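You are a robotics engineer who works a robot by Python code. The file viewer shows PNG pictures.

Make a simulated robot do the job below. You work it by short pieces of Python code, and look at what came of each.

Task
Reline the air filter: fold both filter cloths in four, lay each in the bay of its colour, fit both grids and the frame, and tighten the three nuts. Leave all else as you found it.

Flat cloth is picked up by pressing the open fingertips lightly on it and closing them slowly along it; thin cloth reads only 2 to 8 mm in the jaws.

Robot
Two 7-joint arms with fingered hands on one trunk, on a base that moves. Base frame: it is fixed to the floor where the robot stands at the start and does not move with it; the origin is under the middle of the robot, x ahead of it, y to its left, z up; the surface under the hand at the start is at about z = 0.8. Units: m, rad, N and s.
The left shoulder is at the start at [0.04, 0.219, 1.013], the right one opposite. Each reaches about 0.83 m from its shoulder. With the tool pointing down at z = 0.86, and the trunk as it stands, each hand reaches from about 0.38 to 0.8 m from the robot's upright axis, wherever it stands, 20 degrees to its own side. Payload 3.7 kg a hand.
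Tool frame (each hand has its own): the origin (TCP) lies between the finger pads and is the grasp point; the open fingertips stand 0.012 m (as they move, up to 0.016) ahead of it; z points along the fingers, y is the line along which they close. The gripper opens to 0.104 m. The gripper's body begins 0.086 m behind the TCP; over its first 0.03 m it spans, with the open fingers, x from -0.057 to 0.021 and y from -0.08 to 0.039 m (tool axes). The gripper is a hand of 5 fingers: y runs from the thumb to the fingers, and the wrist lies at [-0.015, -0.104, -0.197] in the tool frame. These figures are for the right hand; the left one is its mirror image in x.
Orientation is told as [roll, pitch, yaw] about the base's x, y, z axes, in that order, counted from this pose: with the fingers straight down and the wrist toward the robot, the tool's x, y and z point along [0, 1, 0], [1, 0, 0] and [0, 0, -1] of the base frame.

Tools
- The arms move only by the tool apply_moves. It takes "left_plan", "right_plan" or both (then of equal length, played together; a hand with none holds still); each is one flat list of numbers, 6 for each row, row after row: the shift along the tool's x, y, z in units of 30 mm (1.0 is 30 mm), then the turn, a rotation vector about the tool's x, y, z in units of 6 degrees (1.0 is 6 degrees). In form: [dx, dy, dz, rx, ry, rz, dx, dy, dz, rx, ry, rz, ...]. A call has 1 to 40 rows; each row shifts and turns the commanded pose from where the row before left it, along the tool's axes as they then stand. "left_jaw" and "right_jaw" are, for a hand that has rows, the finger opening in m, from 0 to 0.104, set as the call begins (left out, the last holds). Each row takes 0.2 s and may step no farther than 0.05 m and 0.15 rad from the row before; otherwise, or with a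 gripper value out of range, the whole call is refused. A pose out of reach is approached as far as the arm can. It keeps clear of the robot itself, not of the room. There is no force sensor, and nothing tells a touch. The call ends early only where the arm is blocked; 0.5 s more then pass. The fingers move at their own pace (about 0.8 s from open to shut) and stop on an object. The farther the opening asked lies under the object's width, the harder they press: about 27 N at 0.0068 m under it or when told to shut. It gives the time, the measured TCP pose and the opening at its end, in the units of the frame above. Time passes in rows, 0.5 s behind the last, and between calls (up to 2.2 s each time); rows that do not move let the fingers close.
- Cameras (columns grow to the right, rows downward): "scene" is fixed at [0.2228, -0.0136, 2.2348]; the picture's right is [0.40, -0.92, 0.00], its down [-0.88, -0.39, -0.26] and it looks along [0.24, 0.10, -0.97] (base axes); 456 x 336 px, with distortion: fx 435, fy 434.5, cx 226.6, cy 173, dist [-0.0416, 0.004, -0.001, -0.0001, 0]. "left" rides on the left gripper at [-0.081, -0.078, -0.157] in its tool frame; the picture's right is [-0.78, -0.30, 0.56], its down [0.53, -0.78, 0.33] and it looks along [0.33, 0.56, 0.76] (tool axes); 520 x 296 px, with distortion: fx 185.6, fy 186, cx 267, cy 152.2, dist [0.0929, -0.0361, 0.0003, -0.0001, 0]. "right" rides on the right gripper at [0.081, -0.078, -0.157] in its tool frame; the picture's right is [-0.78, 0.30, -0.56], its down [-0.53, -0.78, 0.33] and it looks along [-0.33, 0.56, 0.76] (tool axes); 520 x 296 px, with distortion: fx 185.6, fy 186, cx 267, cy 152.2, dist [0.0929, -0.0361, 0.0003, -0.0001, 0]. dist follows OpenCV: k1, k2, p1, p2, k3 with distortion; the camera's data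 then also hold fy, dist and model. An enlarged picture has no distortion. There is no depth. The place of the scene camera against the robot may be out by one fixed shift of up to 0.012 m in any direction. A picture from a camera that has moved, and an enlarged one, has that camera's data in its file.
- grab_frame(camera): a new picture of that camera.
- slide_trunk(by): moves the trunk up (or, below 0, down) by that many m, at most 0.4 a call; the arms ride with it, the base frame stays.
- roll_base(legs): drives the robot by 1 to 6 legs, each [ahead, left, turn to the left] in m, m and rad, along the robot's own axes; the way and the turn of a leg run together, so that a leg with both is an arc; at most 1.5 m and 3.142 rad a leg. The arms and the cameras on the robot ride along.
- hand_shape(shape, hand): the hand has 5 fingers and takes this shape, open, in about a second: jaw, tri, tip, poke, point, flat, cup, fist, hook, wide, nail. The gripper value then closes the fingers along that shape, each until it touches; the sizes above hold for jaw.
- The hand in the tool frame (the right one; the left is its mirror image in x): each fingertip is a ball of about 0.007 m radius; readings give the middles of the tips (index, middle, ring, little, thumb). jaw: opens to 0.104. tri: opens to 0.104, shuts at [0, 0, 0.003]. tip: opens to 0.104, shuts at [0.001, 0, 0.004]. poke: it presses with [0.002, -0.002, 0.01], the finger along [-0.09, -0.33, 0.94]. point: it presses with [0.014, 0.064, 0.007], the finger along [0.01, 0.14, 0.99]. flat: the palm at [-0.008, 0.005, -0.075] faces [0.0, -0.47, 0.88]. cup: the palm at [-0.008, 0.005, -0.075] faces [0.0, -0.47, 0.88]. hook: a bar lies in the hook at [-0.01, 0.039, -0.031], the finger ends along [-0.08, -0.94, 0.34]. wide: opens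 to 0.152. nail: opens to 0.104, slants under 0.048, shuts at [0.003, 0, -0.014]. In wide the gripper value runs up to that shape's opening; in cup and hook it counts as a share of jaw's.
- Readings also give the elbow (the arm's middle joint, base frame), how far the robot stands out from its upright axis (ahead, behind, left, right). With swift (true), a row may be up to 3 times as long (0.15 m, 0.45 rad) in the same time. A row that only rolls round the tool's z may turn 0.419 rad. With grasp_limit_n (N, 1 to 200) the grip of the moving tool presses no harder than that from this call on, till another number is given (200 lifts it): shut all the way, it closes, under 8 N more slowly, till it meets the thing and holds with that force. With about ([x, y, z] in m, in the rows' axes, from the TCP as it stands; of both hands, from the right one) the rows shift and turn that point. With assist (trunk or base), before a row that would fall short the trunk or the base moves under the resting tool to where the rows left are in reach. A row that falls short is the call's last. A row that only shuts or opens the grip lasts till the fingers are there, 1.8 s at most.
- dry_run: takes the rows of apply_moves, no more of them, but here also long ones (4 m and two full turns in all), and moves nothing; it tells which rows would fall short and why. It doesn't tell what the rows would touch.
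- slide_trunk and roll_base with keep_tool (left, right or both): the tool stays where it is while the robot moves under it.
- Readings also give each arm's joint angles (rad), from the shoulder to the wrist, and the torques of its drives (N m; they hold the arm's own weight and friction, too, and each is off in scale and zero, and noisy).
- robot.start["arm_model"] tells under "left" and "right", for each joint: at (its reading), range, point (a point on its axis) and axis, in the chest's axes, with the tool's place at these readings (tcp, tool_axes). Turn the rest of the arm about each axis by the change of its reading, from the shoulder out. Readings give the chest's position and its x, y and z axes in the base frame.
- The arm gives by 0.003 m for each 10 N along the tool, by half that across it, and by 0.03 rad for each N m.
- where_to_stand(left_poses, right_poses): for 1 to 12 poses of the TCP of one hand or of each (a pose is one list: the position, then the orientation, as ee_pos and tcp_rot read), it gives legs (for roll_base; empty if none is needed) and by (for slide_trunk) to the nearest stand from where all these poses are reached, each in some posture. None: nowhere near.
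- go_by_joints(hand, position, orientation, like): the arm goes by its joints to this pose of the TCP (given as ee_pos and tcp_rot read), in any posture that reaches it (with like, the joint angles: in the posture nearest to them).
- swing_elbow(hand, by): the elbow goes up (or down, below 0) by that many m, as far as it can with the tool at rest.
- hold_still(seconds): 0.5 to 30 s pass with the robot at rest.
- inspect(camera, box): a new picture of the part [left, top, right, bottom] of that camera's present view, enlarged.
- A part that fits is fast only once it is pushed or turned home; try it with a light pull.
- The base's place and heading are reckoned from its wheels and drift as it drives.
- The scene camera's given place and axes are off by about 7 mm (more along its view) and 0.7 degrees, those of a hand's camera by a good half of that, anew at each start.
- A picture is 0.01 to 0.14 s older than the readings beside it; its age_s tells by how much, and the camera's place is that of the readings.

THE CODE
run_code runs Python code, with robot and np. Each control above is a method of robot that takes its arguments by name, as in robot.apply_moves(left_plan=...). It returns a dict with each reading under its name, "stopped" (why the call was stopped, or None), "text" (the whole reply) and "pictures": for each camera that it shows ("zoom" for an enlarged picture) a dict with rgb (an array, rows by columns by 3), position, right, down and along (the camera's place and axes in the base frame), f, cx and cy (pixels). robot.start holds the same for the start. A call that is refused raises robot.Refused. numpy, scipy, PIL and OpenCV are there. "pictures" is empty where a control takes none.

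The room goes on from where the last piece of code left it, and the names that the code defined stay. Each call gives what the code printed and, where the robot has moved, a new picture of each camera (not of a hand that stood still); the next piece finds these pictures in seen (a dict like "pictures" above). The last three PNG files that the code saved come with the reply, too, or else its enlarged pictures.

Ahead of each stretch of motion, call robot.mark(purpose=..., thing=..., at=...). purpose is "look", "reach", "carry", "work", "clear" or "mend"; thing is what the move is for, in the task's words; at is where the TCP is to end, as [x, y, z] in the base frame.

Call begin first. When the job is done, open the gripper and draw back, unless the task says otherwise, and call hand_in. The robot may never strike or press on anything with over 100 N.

Request:
begin()

```text
The code runs in /workdir/runs/start0.
t: 0.0
left_ee_pos: [0.4967, 0.2102, 1.0042]
left_tcp_rot: [-0.001, 0.002, -0.001]
left_gripper_width: 0.1036
left_shape: jaw
left_fingertips: [[-0.0064, 0.0578, 0.0037], [0.0105, 0.059, 0.0039], [0.028, 0.0603, 0.0006], [0.0434, 0.057, -0.0185], [0.0001, -0.0593, 0.0023]]
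left_joint angles: [1.438, 0.675, -0.698, 1.852, 1.051, -1.988, 0.799]
left_joint torques: [13.08, 2.02, 4.73, 1.85, -0.35, 0.74, 0.01]
left_elbow: [0.2946, 0.408, 0.9949]
right_ee_pos: [0.4522, -0.1964, 0.9851]
right_tcp_rot: [0.0, 0.003, -0.001]
right_gripper_width: 0.1037
right_shape: jaw
right_fingertips: [[0.0058, 0.0579, 0.0029], [-0.0108, 0.0592, 0.0037], [-0.0272, 0.0588, 0.0005], [-0.043, 0.0571, -0.0184], [0.0001, -0.0582, 0.0018]]
right_joint angles: [1.515, 0.808, -0.862, 2.058, -1.925, 1.911, -2.124]
right_joint torques: [13.03, -0.39, 5.52, -0.25, -0.6, -0.51, 0.06]
right_elbow: [0.2721, -0.4361, 1.0141]
trunk travel left (down, up): [-0.25, 0.221]
robot x, y, heading: [0.0035, 0.0034, 0.003]
stands out: [0.573, 0.419, 0.486, 0.514]
chest position: [0.0004, -0.0008, 1.0127]
chest axes: [[1.0, 0.0, -0.0017], [0.0, 1.0, 0.0001], [0.0017, -0.0001, 1.0]]
at 0 s; pictures: scene, right, left
```

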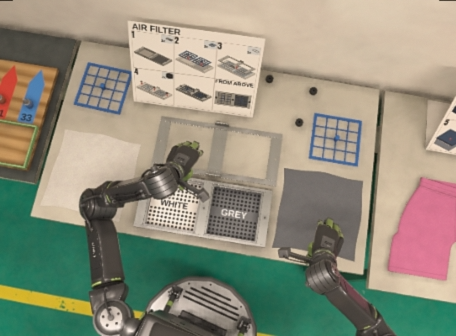

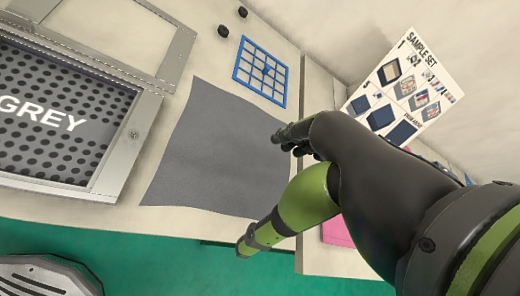

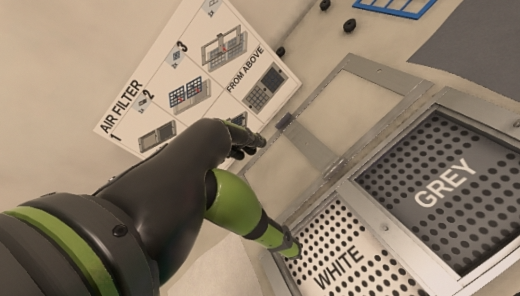

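```python
import json
from PIL import Image
print(robot.start.keys())
print(robot.start['arm_model'])
for k,v in robot.start['pictures'].items():
    print(k,{a:b for a,b in v.items() if a!='rgb'})
r=robot.inspect(camera='scene',box=[120,10,280,125])
print(r['text'])
r=robot.inspect(camera='scene',box=[125,110,290,255])
r=robot.inspect(camera='scene',box=[250,60,380,180])
```

```text
dict_keys(['stopped', 'text', 't', 'left_ee_pos', 'left_tcp_rot', 'left_gripper_width', 'left_shape', 'left_fingertips', 'left_joint angles', 'left_joint torques', 'left_elbow', 'right_ee_pos', 'right_tcp_rot', 'right_gripper_width', 'right_shape', 'right_fingertips', 'right_joint angles', 'right_joint torques', 'right_elbow', 'trunk travel left (down, up)', 'robot x, y, heading', 'stands out', 'chest position', 'chest axes', 'pictures', 'arm_model'])
{'left': {'at': [1.43815, 0.67492, -0.69796, 1.85232, 1.05139, -1.98793, 0.79971], 'range': [[-1.15192, 2.96706], [-0.40143, 2.56563], [-2.56563, 2.56563], [0.03491, 2.51327], [-2.86234, 2.86234], [-2.00713, 2.00713], [-3.00197, 3.00197]], 'point': [[0.0383, 0.1507, 0.0006], [0.0383, 0.2192, 0.0006], [0.112, 0.2787, -0.0091], [0.2938, 0.4074, -0.0176], [0.3362, 0.3551, 0.0507], [0.3886, 0.2246, 0.1916], [0.4218, 0.2246, 0.1478]], 'axis': [[0.0, -1.0, 0.0001], [0.1306, 0.0001, 0.9914], [-0.7741, -0.6248, 0.102], [0.3907, -0.5982, -0.6996], [-0.2635, 0.6555, -0.7077], [-0.5718, -0.697, -0.4328], [-0.6036, 0.0001, 0.7973]], 'slides': [False, False, False, False, False, False, False], 'tcp': [0.4935, 0.2096, -0.0054], 'tool_axes': [[0.0001, 1.0, -0.0001], [1.0, -0.0001, 0.0023], [0.0023, -0.0001, -1.0]]}, 'right': {'at': [1.5146, 0.80896, -0.86219, 2.05862, -1.92597, 1.91131, -2.12354], 'range': [[-1.15192, 2.96706], [-0.40143, 2.56563], [-2.56563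, 2.56563], [0.03491, 2.51327], [-2.86234, 2.86234], [-2.00713, 2.00713], [-3.00197, 3.00197]], 'point': [[0.0383, -0.1506, 0.0007], [0.0383, -0.2191, 0.0007], [0.1039, -0.2879, -0.0029], [0.2687, -0.4381, 0.0011], [0.3044, -0.3708, 0.0592], [0.3428, -0.2111, 0.1717], [0.376, -0.2111, 0.1279]], 'axis': [[0.0, -1.0, 0.0001], [-0.0546, -0.0001, -0.9985], [0.6893, -0.7235, -0.0377], [-0.4286, -0.4492, 0.7839], [0.1929, 0.8022, 0.5651], [-0.6785, 0.5251, -0.5137], [0.6037, 0.0, -0.7972]], 'slides': [False, False, False, False, False, False, False], 'tcp': [0.4477, -0.1961, -0.0253], 'tool_axes': [[0.0, 1.0, 0.0], [1.0, 0.0, 0.0023], [0.0023, 0.0, -1.0]]}}
scene {'position': array([ 0.2228, -0.0136,  2.2348]), 'right': array([ 0.4027, -0.9153,  0.    ]), 'down': array([-0.8837, -0.3888, -0.2607]), 'along': array([ 0.2386,  0.105 , -0.9654]), 'f': 435.0, 'cx': 226.6, 'cy': 173.0, 'fy': 434.5, 'dist': array([-0.0416,  0.004 , -0.001 , -0.0001,  0.    ]), 'model': 'radial', 'age_s': 0.096}
right {'position': array([ 0.373 , -0.1162,  1.1409]), 'right': array([ 0.2959, -0.7771,  0.5556]), 'down': array([-0.7769, -0.5342, -0.3331]), 'along': array([ 0.5556, -0.333 , -0.7618]), 'f': 185.6, 'cx': 267.0, 'cy': 152.2, 'fy': 186.0, 'dist': array([ 0.0929, -0.0361,  0.0003, -0.0001,  0.    ]), 'model': 'radial', 'age_s': 0.037}
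left {'position': array([0.4189, 0.127 , 1.1628]), 'right': array([-0.2978, -0.7751, -0.5573]), 'down': array([-0.7763,  0.5363, -0.3311]), 'along': array([ 0.5555,  0.3341, -0.7614]), 'f': 185.6, 'cx': 267.0, 'cy': 152.2, 'fy': 186.0, 'dist': array([ 0.0929, -0.0361,  0.0003, -0.0001,  0.    ]), 'model': 'radial', 'age_s': 0.05}
2.83 times; it has an f, cx and cy of its own
at 0 s; pictures: 002_zoom.png, 003_zoom.png, 004_zoom.png
```

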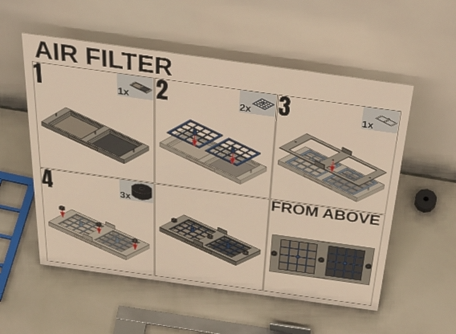

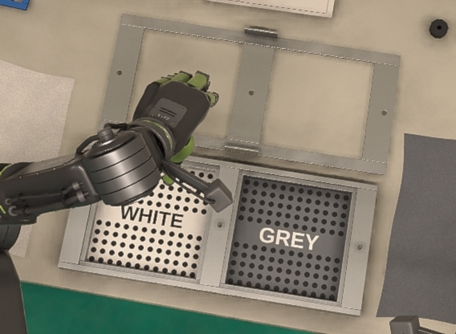

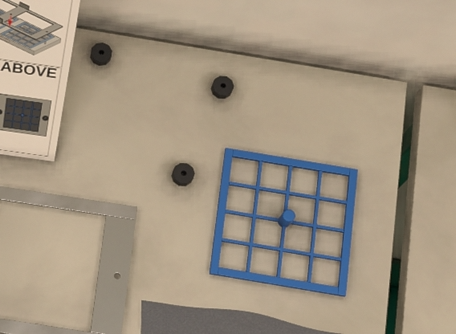

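```python
def save(img,name,s=1):
    im=Image.fromarray(np.asarray(img).astype(np.uint8))
    if s!=1: im=im.resize((int(im.width*s),int(im.height*s)),Image.LANCZOS)
    im.save(name)
def zoom(cam,box):
    r=robot.inspect(camera=cam,box=box)
    return r['pictures']['zoom']
z1=zoom('scene',[128,28,204,84]); z2=zoom('scene',[190,35,266,91]); z3=zoom('scene',[130,64,206,120]);z4=zoom('scene',[190,68,266,124])
print({a:b for a,b in z1.items() if a!='rgb'}, z1['rgb'].shape)
save(np.vstack([np.hstack([z1['rgb'],z2['rgb']]),np.hstack([z3['rgb'],z4['rgb']])]),'a.png',1.5)
z5=zoom('left',[90,0,310,170]); save(z5['rgb'],'b.png',2)
z6=zoom('left',[250,40,520,296]); save(z6['rgb'],'c.png',2)
```

```text
{'position': array([ 0.2228, -0.0136,  2.2348]), 'right': array([ 0.4027, -0.9153,  0.    ]), 'down': array([-0.8837, -0.3888, -0.2607]), 'along': array([ 0.2386,  0.105 , -0.9654]), 'f': 2558.7, 'cx': 586.2, 'cy': 858.7, 'age_s': 0.096} (334, 456, 3)
at 0 s; pictures: a.png, b.png, c.png
```

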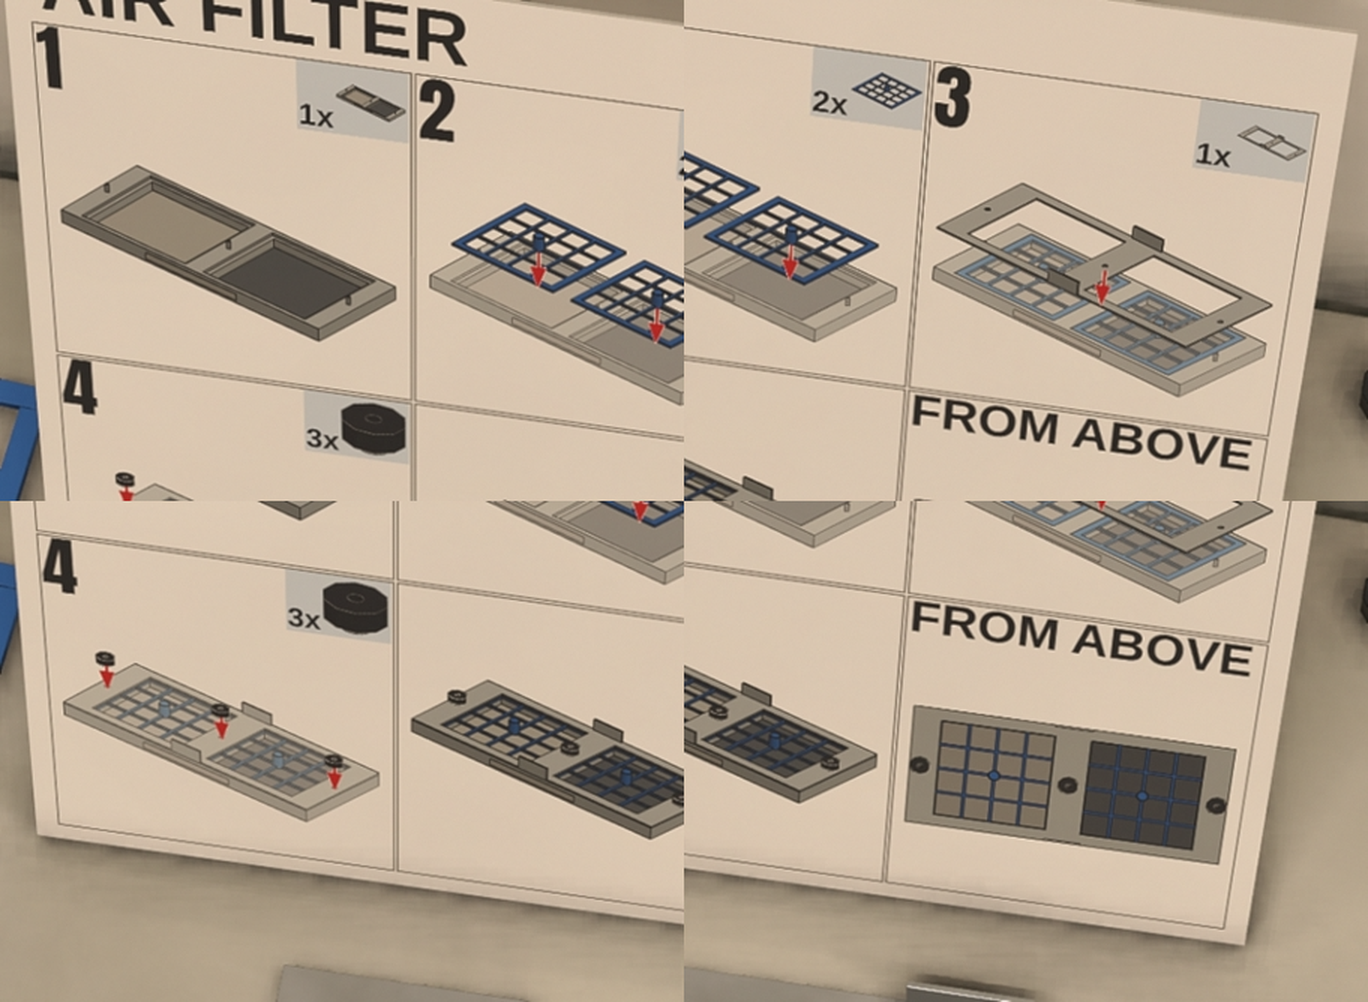

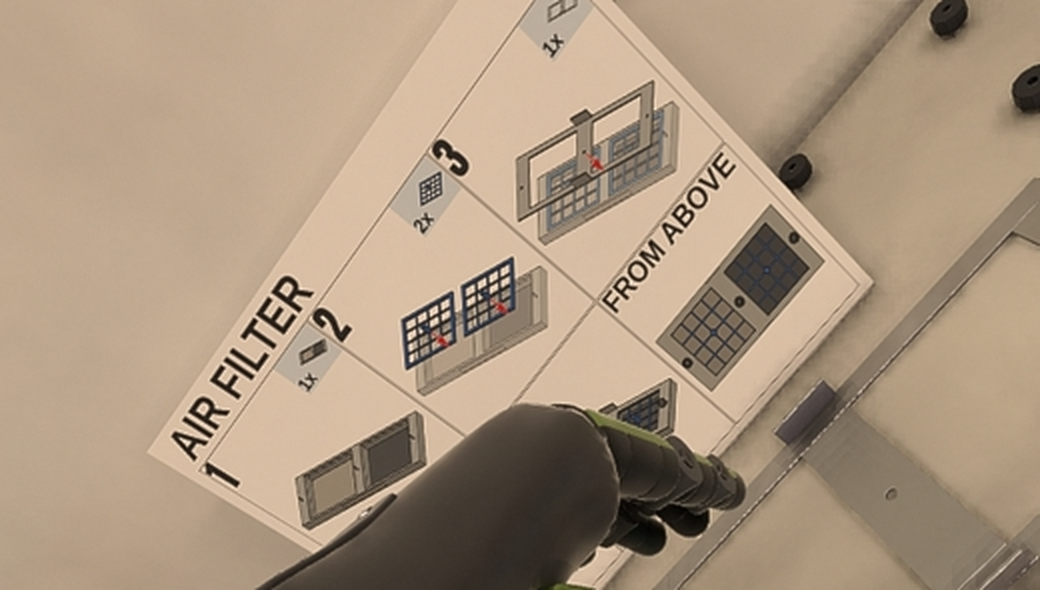

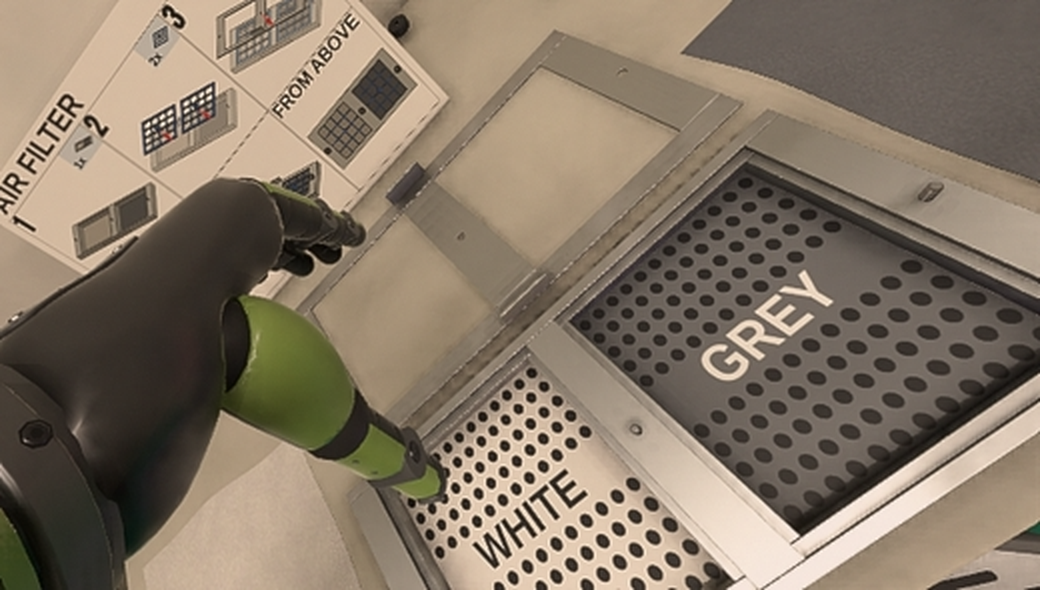

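```python
import cv2
from scipy.spatial.transform import Rotation as Rot
def proj(c,P):
    P=np.asarray(P,float); d=P-np.asarray(c['position'])
    x=d@c['right']; y=d@c['down']; z=d@c['along']
    xn=x/z; yn=y/z
    if 'dist' in c and c['dist'] is not None:
        k1,k2,p1,p2,k3=c['dist']; r2=xn*xn+yn*yn
        rad=1+k1*r2+k2*r2**2+k3*r2**3
        xd=xn*rad+2*p1*xn*yn+p2*(r2+2*xn*xn); yd=yn*rad+p1*(r2+2*yn*yn)+2*p2*xn*yn
        bad=(r2>3.2)|(z<=0)
        xn=np.where(bad,1e3,xd); yn=np.where(bad,1e3,yd)
    else:
        bad=z<=0
        xn=np.where(bad,1e3,xn); yn=np.where(bad,1e3,yn)
    return np.stack([c['cx']+c['f']*xn,c['cy']+c.get('fy',c['f'])*yn],-1)
def ray(c,uv):
    u,v=uv
    xn=(u-c['cx'])/c['f']; yn=(v-c['cy'])/c.get('fy',c['f'])
    if 'dist' in c and c['dist'] is not None:
        k1,k2,p1,p2,k3=c['dist']; x0,y0=xn,yn
        for i in range(50):
            r2=xn*xn+yn*yn; rad=1+k1*r2+k2*r2**2+k3*r2**3
            xn,yn=(x0-2*p1*xn*yn-p2*(r2+2*xn*xn))/rad,(y0-p1*(r2+2*yn*yn)-2*p2*xn*yn)/rad
    d=xn*np.asarray(c['right'])+yn*np.asarray(c['down'])+np.asarray(c['along'])
    return d/np.linalg.norm(d)
def hit(c,uv,z):
    d=ray(c,uv); p=np.asarray(c['position']); return p+d*(z-p[2])/d[2]
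def tri(obs):
    A=np.zeros((3,3)); b=np.zeros(3)
    for c,uv in obs:
        d=ray(c,uv); M=np.eye(3)-np.outer(d,d); A+=M; b+=M@np.asarray(c['position'])
    p=np.linalg.solve(A,b)
    return p,[float(np.linalg.norm(np.cross(p-c['position'],ray(c,uv)))) for c,uv in obs]
def tiles(cam,box,w,h):
    out=[]
    l,t,r,b=box
    W,H=(456,336) if cam=='scene' else (520,296)
    nx=max(1,int(np.ceil((r-l-6)/(w-6)))); ny=max(1,int(np.ceil((b-t-6)/(h-6))))
    for i in range(nx):
        for j in range(ny):
            x=l+(r-l-w)*i/max(nx-1,1) if nx>1 else (l+r-w)/2
            y=t+(b-t-h)*j/max(ny-1,1) if ny>1 else (t+b-h)/2
            x=int(np.clip(round(x),0,W-w)); y=int(np.clip(round(y),0,H-h))
            out.append(zoom(cam,[x,y,x+w,y+h]))
    return out
def ortho_from(cs,x0,x1,y0,y1,z,res,grid=0.05,lab=True):
    # image: up = +x, left = +y
    xs=np.arange(x1,x0,-res); ys=np.arange(y1,y0,-res)
    X,Y=np.meshgrid(xs,ys,indexing='ij'); P=np.stack([X,Y,np.full_like(X,z)],-1)
    acc=np.zeros(X.shape+(3,),np.float32); ws=np.zeros(X.shape,np.float32)
    for c in cs:
        uv=proj(c,P).astype(np.float32); h,w=c['rgb'].shape[:2]
        m=np.minimum(np.minimum(uv[...,0],w-1-uv[...,0]),np.minimum(uv[...,1],h-1-uv[...,1]))
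        m=np.clip(m,0,30)**2
        im=cv2.remap(np.ascontiguousarray(c['rgb']),uv[...,0],uv[...,1],cv2.INTER_CUBIC)
        acc+=im*m[...,None]; ws+=m
    img=np.clip(acc/np.maximum(ws,1e-6)[...,None],0,255).astype(np.uint8)
    img=np.ascontiguousarray(img)
    if grid:
        ov=img.copy()
        for x in np.arange(np.ceil(x0/grid)*grid,x1,grid):
            r=int(round((x1-x)/res)); cv2.line(ov,(0,r),(img.shape[1],r),(255,255,0),1)
        for y in np.arange(np.ceil(y0/grid)*grid,y1,grid):
            r=int(round((y1-y)/res)); cv2.line(ov,(r,0),(r,img.shape[0]),(255,255,0),1)
        img=cv2.addWeighted(ov,0.25,img,0.75,0)
        for x in np.arange(np.ceil(x0/grid)*grid,x1,grid):
            r=int(round((x1-x)/res)); cv2.putText(img,'%.2f'%x,(2,r-2),0,0.4,(255,0,0),1)
        for y in np.arange(np.ceil(y0/grid)*grid,y1,grid):
            r=int(round((y1-y)/res)); cv2.putText(img,'%.2f'%y,(r+2,12),0,0.4,(255,0,0),1)
    return img
SC={k:v for k,v in robot.start['pictures']['scene'].items() if k!='rgb'}
def scene_tiles(x0,x1,y0,y1,z=0.8,w=76,h=56):
    uv=proj(SC,[[x,y,z] for x in (x0,x1) for y in (y0,y1)])
    box=[max(0,uv[:,0].min()-2),max(0,uv[:,1].min()-2),min(456,uv[:,0].max()+2),min(336,uv[:,1].max()+2)]
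    return tiles('scene',box,w,h)
T0=tiles('scene',[20,30,400,290],76,56)
print(len(T0))
save(ortho_from(T0,0.1,1.15,-0.55,0.85,0.8,0.001),'a.png')
```

```text
36
at 0 s; pictures: a.png
```

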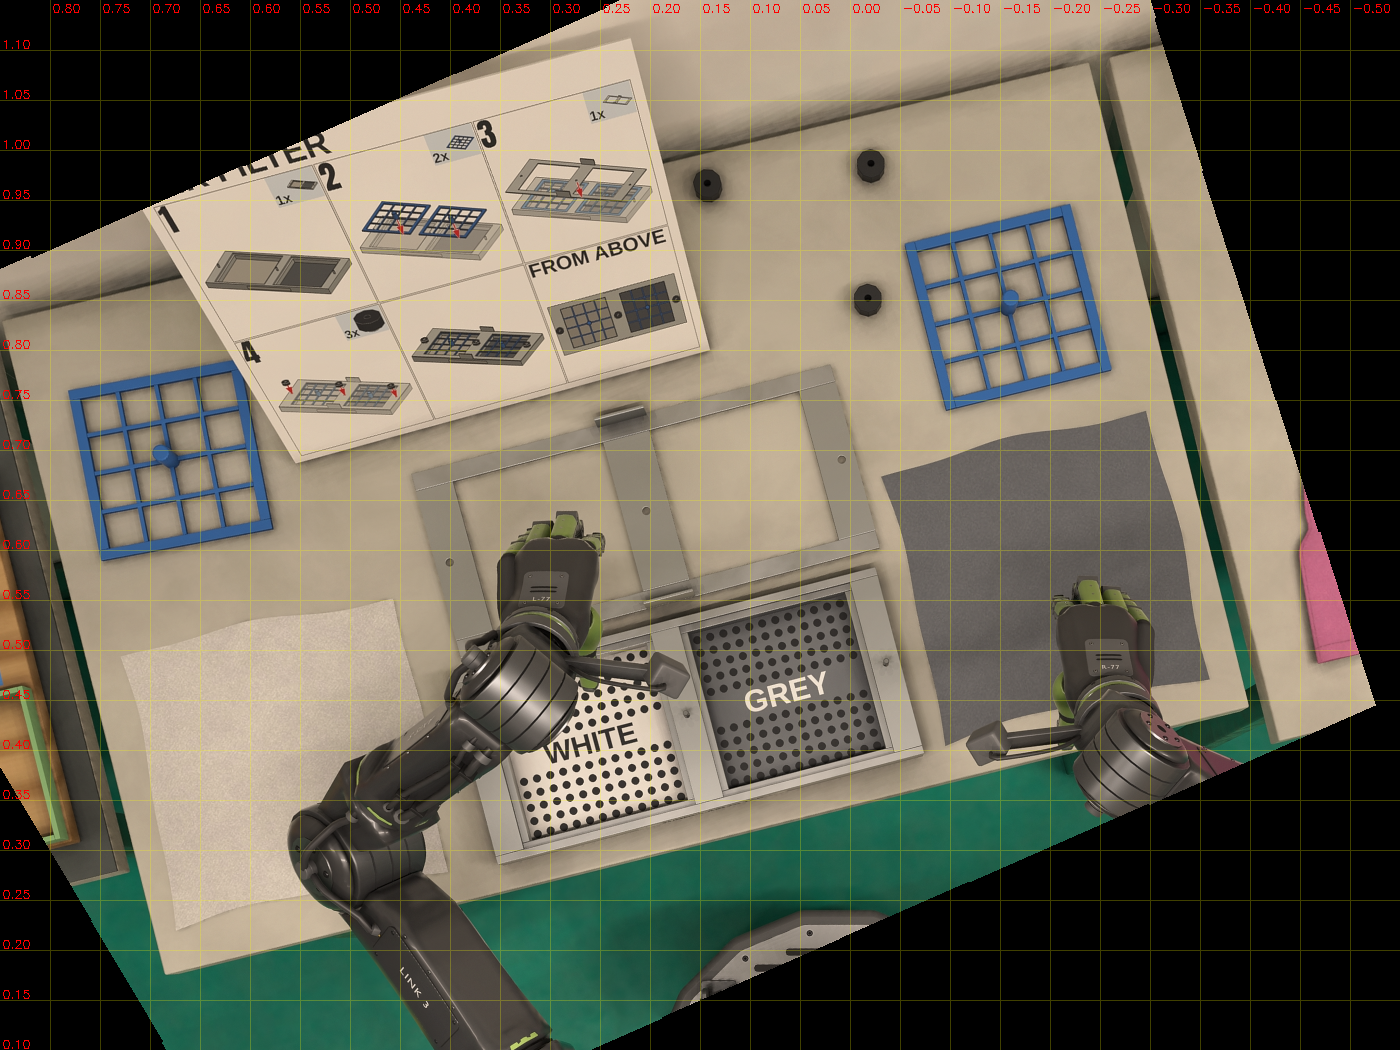

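```python
R0=tiles('right',[0,0,520,296],130,74); L0=tiles('left',[0,0,520,296],130,74)
print(len(R0),len(L0))
save(ortho_from(R0,0.2,1.1,-0.5,0.45,0.8,0.001),'a.png')
save(ortho_from(L0,0.2,1.1,-0.35,0.7,0.8,0.001),'b.png')
z=zoom('right',[0,150,330,296]); save(z['rgb'],'c.png',2)
```

```text
25 25
at 0 s; pictures: a.png, b.png, c.png
```

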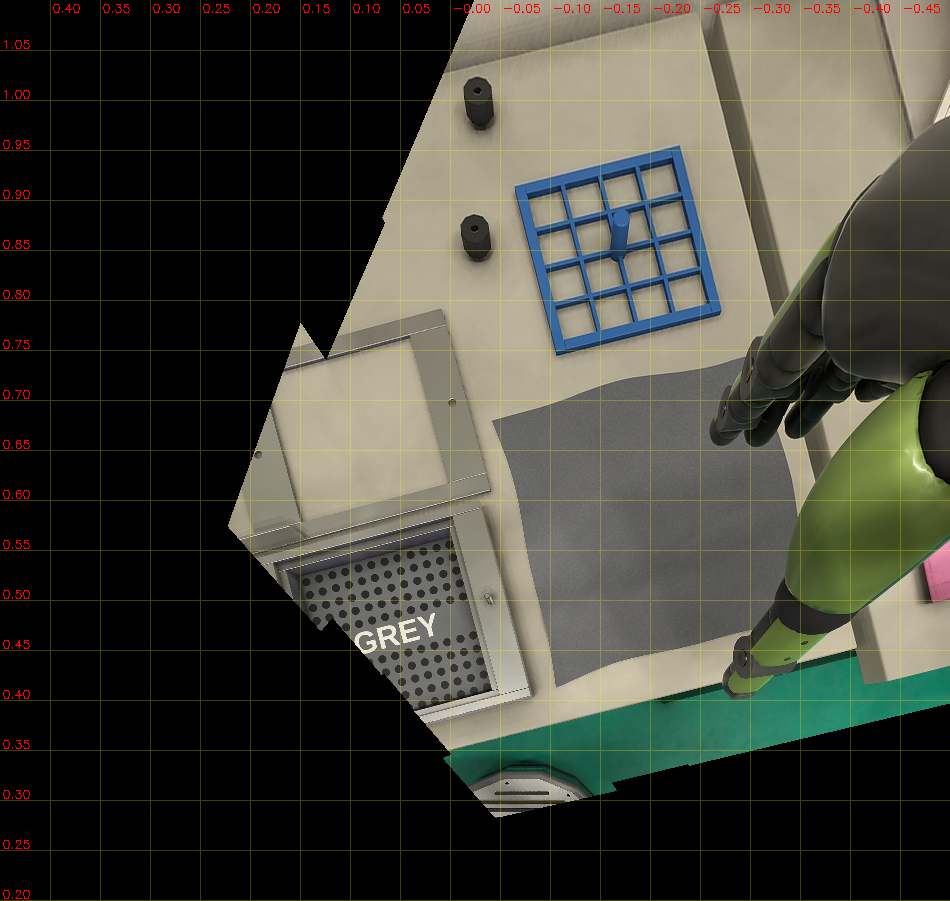

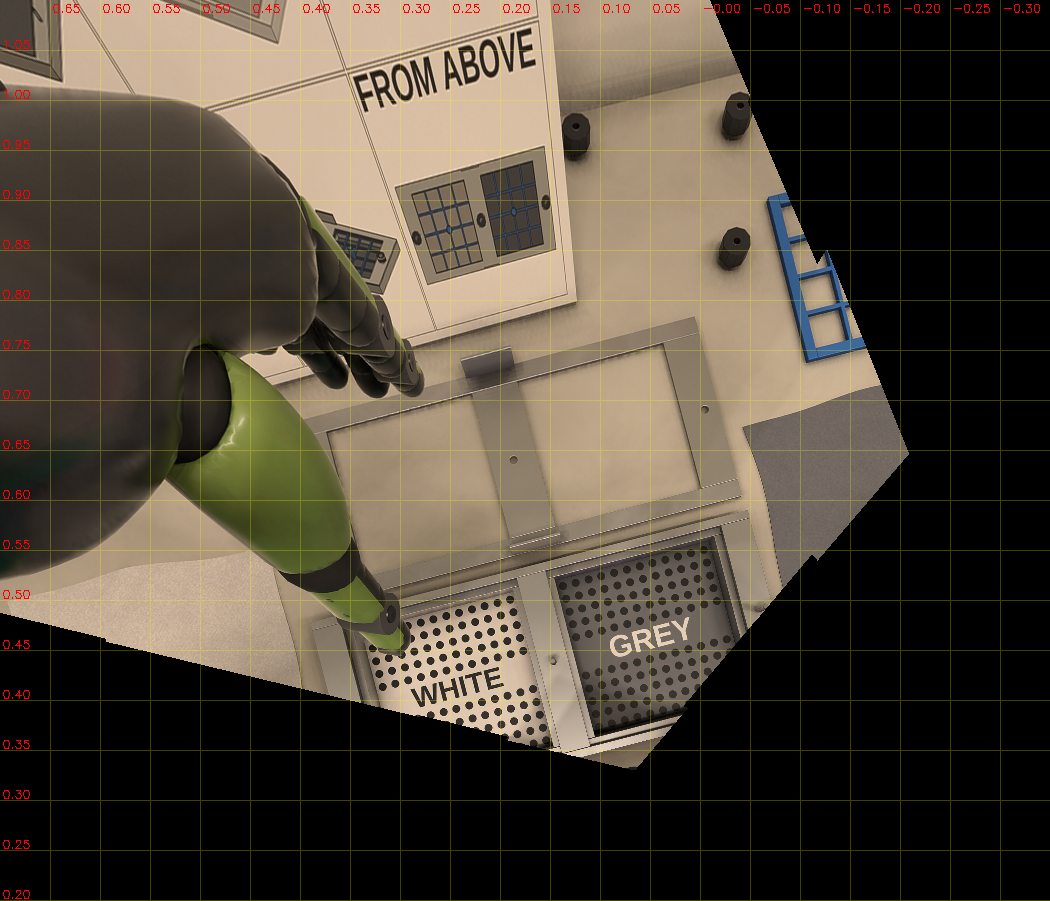

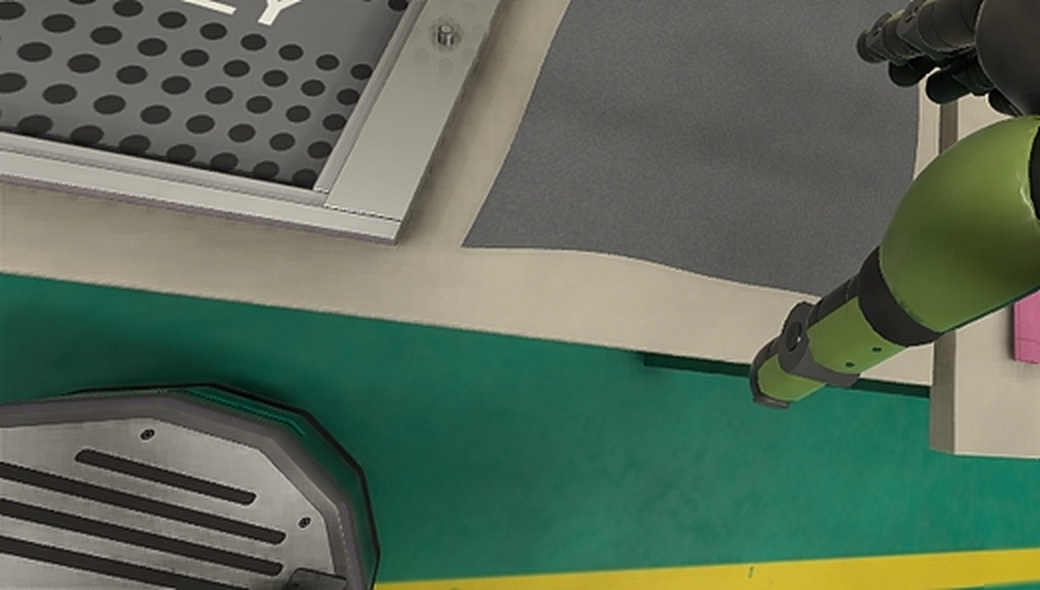

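```python
RZ0=np.array([[0,1,0],[1,0,0],[0,0,-1]],float).T
def rotm(rpy): return Rot.from_euler('xyz',rpy).as_matrix()@RZ0
def rpy_of(R): return Rot.from_matrix(R@RZ0.T).as_euler('xyz')
last=robot.start
def pose(h,r=None):
    r=r or last
    return np.array(r[h+'_ee_pos'],float),rotm(r[h+'_tcp_rot'])
for h in ('left','right'):
    p,R=pose(h); c=robot.start['pictures'][h]
    print(h,R.T@(c['position']-p),R.T@c['right'],R.T@c['down'],R.T@c['along'])
ims=[]
for h,boxes in (('right',[[240,105,340,175],[215,205,315,275]]),('left',[[200,105,300,175],[225,205,325,275]])):
    p,R=pose(h); row=[]
    for b in boxes:
        z=zoom(h,b); im=np.ascontiguousarray(z['rgb']).copy()
        for t in last[h+'_fingertips']:
            P=p+R@np.array(t); uv=proj(z,P); rad=0.007*z['f']/((P-z['position'])@z['along'])
            cv2.circle(im,tuple(int(round(a)) for a in uv),int(rad),(255,0,0),1)
        row.append(im)
    print([i.shape for i in row])
    H=min(i.shape[0] for i in row); ims.append(np.hstack([i[:H] for i in row]))
W=min(i.shape[1] for i in ims)
save(np.vstack([i[:,:W] for i in ims]),'a.png',1.5)
```

```text
left [-0.08343616 -0.07803381 -0.15836089] [-0.77483913 -0.29590956  0.55866805] [ 0.53585582 -0.77617216  0.33211732] [0.33541545 0.55668731 0.75995311]
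right [ 0.08012076 -0.0797472  -0.15556146] [-0.77680371  0.29500882 -0.55648753] [-0.53497663 -0.77536262  0.33542759] [-0.33244423  0.55821562  0.76012878]
[(295, 520, 3), (295, 520, 3)]
[(295, 520, 3), (295, 520, 3)]
at 0 s; pictures: a.png
```

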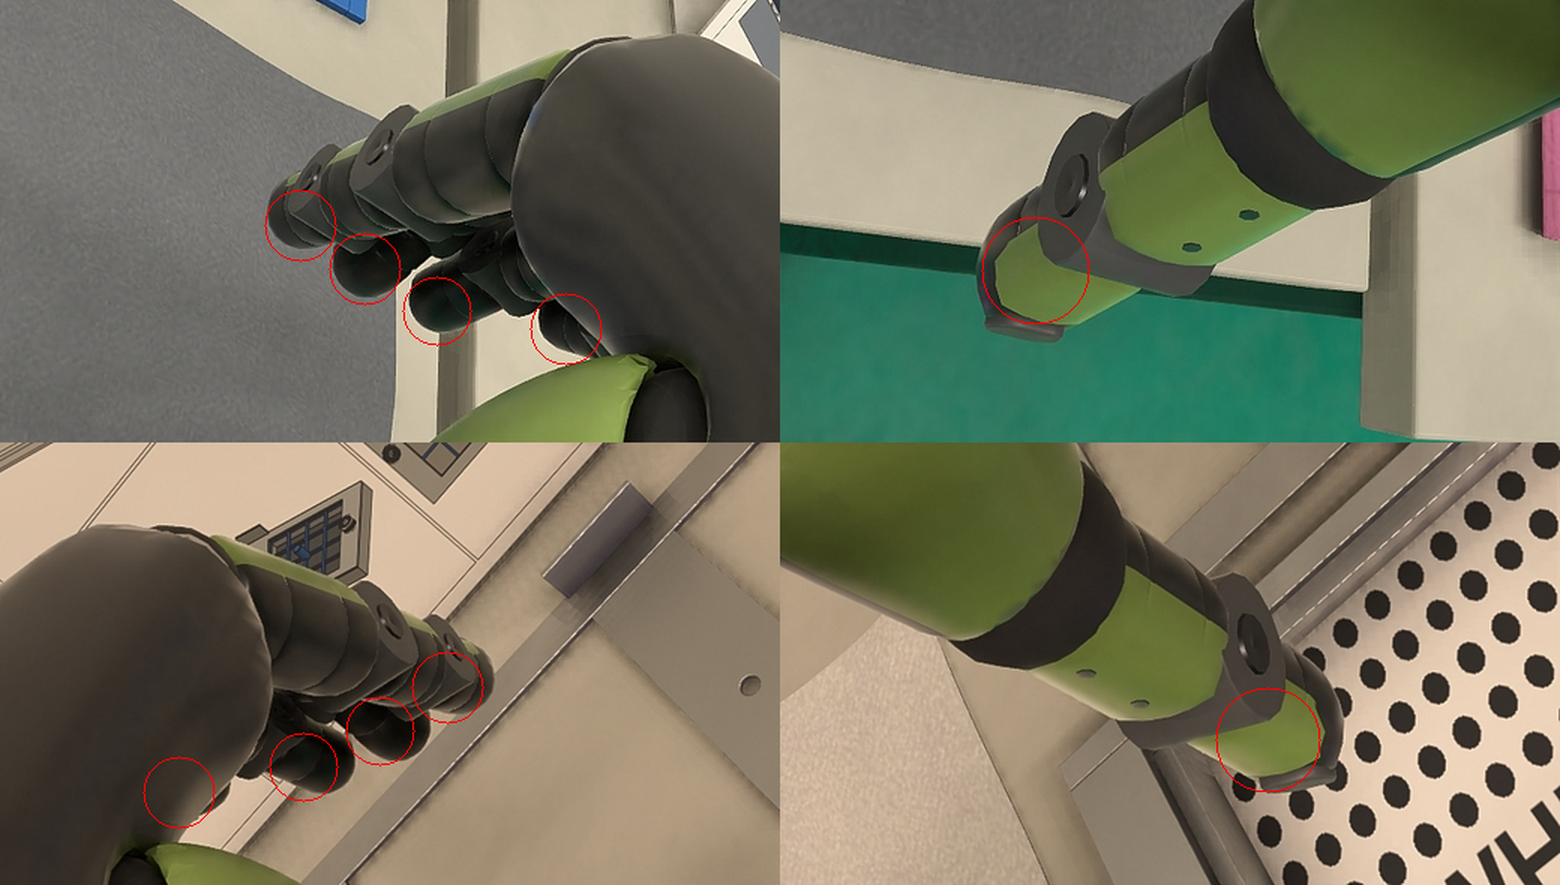

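```python
from scipy.optimize import least_squares
AM=robot.start['arm_model']
def fk(h,q,full=False):
    m=AM[h]; R=np.eye(3); t=np.zeros(3); pts=[]; axs=[]
    for i in range(7):
        a=np.array(m['axis'][i]); a=a/np.linalg.norm(a); p=np.array(m['point'][i])
        pts.append(R@p+t); axs.append(R@a)
        Ri=Rot.from_rotvec(a*(q[i]-m['at'][i])).as_matrix()
        t=t+R@(p-Ri@p); R=R@Ri
    P=R@np.array(m['tcp'])+t; RR=R@np.array(m['tool_axes']).T
    return (P,RR,np.array(pts),np.array(axs)) if full else (P,RR)
def ik(h,P,R,q0,stand=(0,0,0),zc=1.0127,it=80):
    Rb=Rot.from_euler('z',stand[2]).as_matrix()
    Pl=Rb.T@(np.array(P)-[stand[0],stand[1],zc]); Rl=Rb.T@R
    lo,hi=np.array(AM[h]['range']).T; q=np.array(q0,float)
    for k in range(it):
        p,r,pts,axs=fk(h,q,True)
        e=np.r_[Pl-p,0.3*Rot.from_matrix(Rl@r.T).as_rotvec()]
        J=np.vstack([np.cross(axs,p-pts).T,0.3*axs.T])
        mid=(lo+hi)/2; s=(q-mid)/((hi-lo)/2)
        g=-0.15*s**7
        free=np.ones(7,bool)
        for rep in range(3):
            Jf=J*free; Jp=Jf.T@np.linalg.inv(Jf@Jf.T+1e-4*np.eye(6))
            dq=Jp@e+((np.eye(7)-Jp@Jf)@(g*free))*(k<it-15)
            blk=((q<=lo+0.021)&(dq<0))|((q>=hi-0.021)&(dq>0))
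            if not (blk&free).any(): break
            free&=~blk
        n=np.abs(dq).max()
        q=np.clip(q+dq*min(1,0.2/max(n,1e-9)),lo+0.02,hi-0.02)
        if n<2e-4: break
    p,r=fk(h,q)
    err=np.linalg.norm(Pl-p)+0.3*np.linalg.norm(Rot.from_matrix(Rl@r.T).as_rotvec())
    return q,err,np.minimum(q-lo,hi-q).min()
TH=np.radians(13.6)
U=np.array([np.cos(TH),np.sin(TH),0]); V=np.array([-np.sin(TH),np.cos(TH),0]); Z=np.array([0,0,1.])
def W(u,v,z): return u*U+v*V+z*Z
def uvz(P): P=np.array(P,float); return np.array([P@U,P@V,P[2]])
def ori(yaw=0,tilt=0,roll=0):
    # degrees; yaw from the table's depth axis; tilt>0 leans the wrist forward (toward the fingers' side)
    return Rot.from_euler('z',TH+np.radians(yaw)).as_matrix()@Rot.from_euler('y',np.radians(tilt)).as_matrix()@Rot.from_euler('x',np.radians(roll)).as_matrix()@RZ0
for n,p in dict(FL=(0.676,-0.043),FR=(0.742,-0.307),NL=(0.413,-0.105),NR=(0.474,-0.370),wFL=(0.497,0.717),wFR=(0.553,0.444),wNL=(0.223,0.663),wNR=(0.281,0.392),stud=(0.44,0.150),n1=(0.852,-0.028),n2=(0.985,-0.032),n3=(0.966,0.132),g1=(0.846,-0.168),g2=(0.693,0.668)).items(): print(n,uvz([*p,0.8]).round(3))
def chk(h,poses,stand,zc=1.0127,q0=None):
    q=np.array(q0 if q0 is not None else AM[h]['at']); out=[]
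    for P,R in poses:
        q,e,m=ik(h,P,R,q,stand,zc); out.append((round(e*1000,1),round(m,2)))
    return out
for st in [(0,0,0),(*W(-0.05,-0.33,0)[:2],TH),(*W(-0.08,-0.33,0)[:2],TH)]:
    for h,v in (('left',-0.225),('right',-0.445)):
        ps=[(W(0.39,v,0.81),ori()),(W(0.45,v,0.92),ori()),(W(0.52,v,0.94),ori(0,10)),(W(0.64,v,0.82),ori(0,25)),(W(0.64,v,0.81),ori(0,0)),(W(0.39,v,0.82),ori(0,-25))]
        print(np.round(st,2),h,chk(h,ps,st))
```

```text
FL [ 0.647 -0.201  0.8  ]
FR [ 0.649 -0.473  0.8  ]
NL [ 0.377 -0.199  0.8  ]
NR [ 0.374 -0.471  0.8  ]
wFL [0.652 0.58  0.8  ]
wFR [0.642 0.302 0.8  ]
wNL [0.373 0.592 0.8  ]
wNR [0.365 0.315 0.8  ]
stud [0.463 0.042 0.8  ]
n1 [ 0.822 -0.228  0.8  ]
n2 [ 0.95  -0.263  0.8  ]
n3 [ 0.97  -0.099  0.8  ]
g1 [ 0.783 -0.362  0.8  ]
g2 [0.831 0.486 0.8  ]
[0 0 0] left [(np.float64(0.0), np.float64(0.24)), (np.float64(0.0), np.float64(0.28)), (np.float64(0.0), np.float64(0.23)), (np.float64(74.7), np.float64(0.03)), (np.float64(70.5), np.float64(0.02)), (np.float64(439.9), np.float64(0.02))]
[0 0 0] right [(np.float64(0.0), np.float64(0.26)), (np.float64(0.0), np.float64(0.18)), (np.float64(8.7), np.float64(0.02)), (np.float64(126.5), np.float64(0.02)), (np.float64(42.5), np.float64(0.02)), (np.float64(0.0), np.float64(0.39))]
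[ 0.03 -0.33  0.24] left [(np.float64(0.0), np.float64(0.31)), (np.float64(0.0), np.float64(0.57)), (np.float64(0.0), np.float64(0.58)), (np.float64(40.7), np.float64(0.22)), (np.float64(0.0), np.float64(0.7)), (np.float64(0.0), np.float64(0.09))]
[ 0.03 -0.33  0.24] right [(np.float64(0.0), np.float64(0.3)), (np.float64(0.0), np.float64(0.59)), (np.float64(0.0), np.float64(0.62)), (np.float64(39.4), np.float64(0.14)), (np.float64(0.0), np.float64(0.7)), (np.float64(0.0), np.float64(0.07))]
[-0.   -0.34  0.24] left [(np.float64(0.0), np.float64(0.43)), (np.float64(0.0), np.float64(0.58)), (np.float64(0.0), np.float64(0.58)), (np.float64(71.2), np.float64(0.02)), (np.float64(29.1), np.float64(0.02)), (np.float64(403.5), np.float64(0.02))]
[-0.   -0.34  0.24] right [(np.float64(0.0), np.float64(0.41)), (np.float64(0.0), np.float64(0.66)), (np.float64(0.0), np.float64(0.63)), (np.float64(70.0), np.float64(0.02)), (np.float64(31.0), np.float64(0.02)), (np.float64(407.8), np.float64(0.02))]
at 0 s; pictures: none, as the robot has not moved
```

```python
def chk(h,poses,stand,zc=1.0127,q0=None):
    q=np.array(q0 if q0 is not None else AM[h]['at']); out=[]
    for P,R in poses:
        q,e,m=ik(h,P,R,q,stand,zc); out.append('%.0f/%.2f'%(e*1000,m))
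    return ' '.join(out)
for zc in (0.96,1.0127,1.08):
  for u0 in (-0.03,0.0,0.02):
    st=(*W(u0,-0.335,0)[:2],TH); h='left'; v=-0.225
    ps=[(W(0.40,v,0.86),ori()),(W(0.40,v,0.81),ori()),(W(0.45,v,0.90),ori()),(W(0.51,v,0.93),ori(0,10)),(W(0.61,v,0.83),ori(0,25)),(W(0.61,v,0.82),ori(0,40)),(W(0.65,v,0.84),ori(0,25))]
    print(zc,u0,chk(h,ps,st,zc))
lp=[[*W(0.40,-0.225,0.81),*rpy_of(ori())],[*W(0.62,-0.225,0.82),*rpy_of(ori(0,25))]]
rp=[[*W(0.40,-0.445,0.81),*rpy_of(ori())],[*W(0.62,-0.445,0.82),*rpy_of(ori(0,25))]]
print(robot.where_to_stand(left_poses=lp,right_poses=rp)['text'])
```

```text
0.96 -0.03 0/0.33 0/0.29 0/0.56 0/0.54 0/0.39 53/0.02 37/0.02
0.96 0.0 0/0.23 0/0.18 0/0.45 0/0.53 0/0.50 21/0.02 10/0.02
0.96 0.02 0/0.16 0/0.11 0/0.39 0/0.52 0/0.51 0/0.18 0/0.47
1.0127 -0.03 0/0.28 0/0.27 0/0.50 0/0.58 0/0.50 48/0.02 30/0.02
1.0127 0.0 0/0.18 0/0.17 0/0.39 0/0.57 0/0.57 16/0.04 0/0.24
1.0127 0.02 0/0.11 0/0.10 0/0.32 0/0.57 0/0.57 0/0.35 0/0.54
1.08 -0.03 0/0.28 0/0.31 0/0.46 0/0.62 0/0.50 50/0.22 29/0.22
1.08 0.0 0/0.17 0/0.20 0/0.35 0/0.61 0/0.65 17/0.05 3/0.02
1.08 0.02 0/0.10 0/0.14 0/0.27 0/0.60 0/0.65 0/0.33 0/0.57
legs: [[0.225, -0.075, 0.0]]
by: 0.2
at 0 s; pictures: scene
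```

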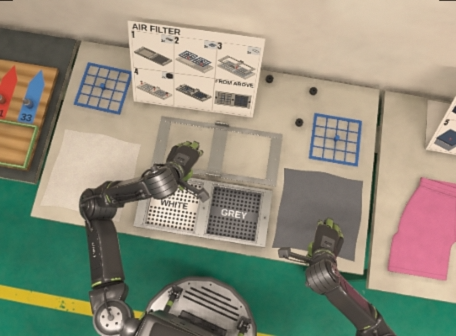

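```python
LOG=[]
def upd(r,show=True):
    global last
    last=r; LOG.append({k:v for k,v in r.items() if k not in('pictures',)})
    if r.get('stopped'): print('STOPPED:',r['stopped'])
    if show: stat()
    return r
def stat(hs=('left','right')):
    print('t',last['t'],'base',last['robot x, y, heading'],'chest',last['chest position'])
    for h in hs:
        p,R=pose(h); s=''
        if h in cmd: s=' err(uvz mm) %s rot %s'%((uvz(p-cmd[h][0])*1000).round(1),np.degrees(Rot.from_matrix(R@cmd[h][1].T).as_rotvec()).round(1))
        print(' ',h,'uvz',uvz(p).round(4),'w',last[h+'_gripper_width'],s)
cmd={}
def leg_to(x,y,hd):
    x0,y0,h0=last['robot x, y, heading']; th=hd-h0
    d=Rot.from_euler('z',-h0).apply([x-x0,y-y0,0])[:2]
    if abs(th)>1e-4:
        M=np.array([[np.sin(th),-(1-np.cos(th))],[1-np.cos(th),np.sin(th)]])/th; d=np.linalg.solve(M,d)
    return [float(d[0]),float(d[1]),float(th)]
def fl(p): return [round(float(a),4) for a in p]
tgt=W(0.0,-0.335,0)
robot.mark(purpose='reach',thing='grey filter cloth',at=fl(W(0.40,-0.445,0.812)))
r=upd(robot.roll_base(legs=[leg_to(tgt[0],tgt[1],TH)]))
print(r['text'])
```

```text
t 2.6 base [0.0731, -0.3188, 0.237] chest [0.0748, -0.3224, 1.0125]
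  left uvz [ 0.4931 -0.1241  1.0053] w 0.1036 
  right uvz [ 0.4464 -0.5274  0.9845] w 0.1037 
t: 2.6
left_ee_pos: [0.5085, -0.0047, 1.0053]
left_tcp_rot: [-0.002, 0.001, 0.236]
left_gripper_width: 0.1036
left_shape: jaw
left_fingertips: [[-0.0064, 0.0578, 0.0037], [0.0105, 0.059, 0.0039], [0.028, 0.0603, 0.0006], [0.0434, 0.057, -0.0185], [0.0001, -0.0593, 0.0023]]
left_joint angles: [1.44, 0.674, -0.698, 1.85, 1.051, -1.988, 0.799]
left_joint torques: [13.98, 1.47, 4.6, 1.73, -0.29, 0.75, -0.11]
left_elbow: [0.2644, 0.1437, 0.9966]
right_ee_pos: [0.5579, -0.4076, 0.9845]
right_tcp_rot: [0.003, 0.0, 0.237]
right_gripper_width: 0.1037
right_shape: jaw
right_fingertips: [[0.0058, 0.0579, 0.0029], [-0.0108, 0.0592, 0.0037], [-0.0272, 0.0588, 0.0005], [-0.043, 0.0571, -0.0184], [0.0001, -0.0582, 0.0018]]
right_joint angles: [1.515, 0.81, -0.862, 2.058, -1.925, 1.911, -2.124]
right_joint torques: [12.49, -0.17, 5.55, -0.61, -0.59, -0.5, 0.06]
right_elbow: [0.4365, -0.6859, 1.0117]
trunk travel left (down, up): [-0.25, 0.221]
robot x, y, heading: [0.0731, -0.3188, 0.237]
stands out: [0.573, 0.419, 0.485, 0.515]
chest position: [0.0748, -0.3224, 1.0125]
chest axes: [[0.9724, 0.2335, -0.0017], [-0.2335, 0.9724, 0.0006], [0.0018, -0.0002, 1.0]]
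at 3 s; pictures: scene, right, left
```

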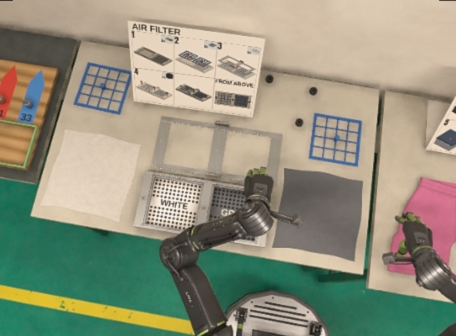

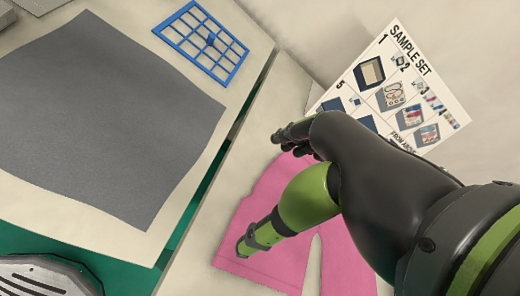

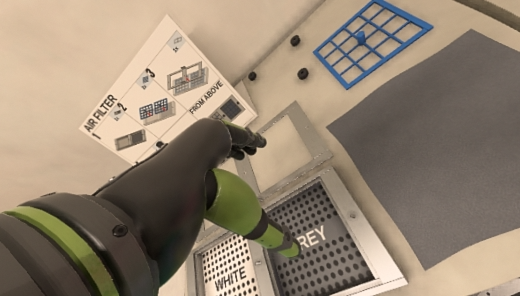

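```python
def ortho(cs,u0,u1,v0,v1,z,res,grid=0.05,gain=1.0):
    us=u1-np.arange(int(round((u1-u0)/res)))*res; vs=v1-np.arange(int(round((v1-v0)/res)))*res
    A,B=np.meshgrid(us,vs,indexing='ij'); P=A[...,None]*U+B[...,None]*V+z*Z
    acc=np.zeros(A.shape+(3,),np.float32); ws=np.zeros(A.shape,np.float32)
    for c in cs:
        uv=proj(c,P).astype(np.float32); h,w=c['rgb'].shape[:2]
        m=np.minimum(np.minimum(uv[...,0],w-1-uv[...,0]),np.minimum(uv[...,1],h-1-uv[...,1]))
        m=np.clip(m,0,30)**2
        if m.max()<=0: continue
        im=cv2.remap(np.ascontiguousarray(c['rgb']),uv[...,0],uv[...,1],cv2.INTER_CUBIC)
        acc+=im*m[...,None]; ws+=m
    img=np.ascontiguousarray(np.clip(gain*acc/np.maximum(ws,1e-6)[...,None],0,255).astype(np.uint8))
    if grid:
        ov=img.copy(); gu=np.arange(np.ceil(u0/grid-1e-6)*grid,u1,grid); gv=np.arange(np.ceil(v0/grid-1e-6)*grid,v1,grid)
        for x in gu: r=int(round((u1-x)/res)); cv2.line(ov,(0,r),(img.shape[1],r),(255,255,0),1)
        for y in gv: r=int(round((v1-y)/res)); cv2.line(ov,(r,0),(r,img.shape[0]),(255,255,0),1)
        img=cv2.addWeighted(ov,0.25,img,0.75,0)
        for x in gu: r=int(round((u1-x)/res)); cv2.putText(img,'%.2f'%x,(2,r-2),0,0.4,(255,0,0),1)
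        for y in gv: r=int(round((v1-y)/res)); cv2.putText(img,'%.2f'%y,(r+2,12),0,0.4,(255,0,0),1)
    return img
def stiles(u0,u1,v0,v1,z=0.8):
    uv=proj(SC,[W(a,b,z) for a in (u0,u1) for b in (v0,v1)])
    return tiles('scene',[max(0,uv[:,0].min()-4),max(0,uv[:,1].min()-4),min(456,uv[:,0].max()+4),min(336,uv[:,1].max()+4)],76,56)
def htiles(h): return tiles(h,[0,0,520,296],130,74)
T1=tiles('scene',[20,30,400,290],76,56); R1=htiles('right'); L1=htiles('left')
save(ortho(T1,0.3,1.05,-0.55,0.68,0.8,0.0008),'a.png')
save(np.hstack([ortho(L1,0.3,1.02,-0.55,0.2,0.8,0.001),ortho(R1,0.3,1.02,-0.6,-0.0,0.8,0.001)]),'b.png')
for h,c in (('left',L1[0]),('right',R1[0])):
    p,R=pose(h); print(h,R.T@(c['position']-p),uvz(c['position']))
```

```text
left [-0.08079484 -0.07865128 -0.15836016] [ 0.41453452 -0.20450874  1.1639    ]
right [ 0.08104682 -0.07888737 -0.15745757] [ 0.36755514 -0.44675423  1.1422    ]
at 3 s; pictures: a.png, b.png
```

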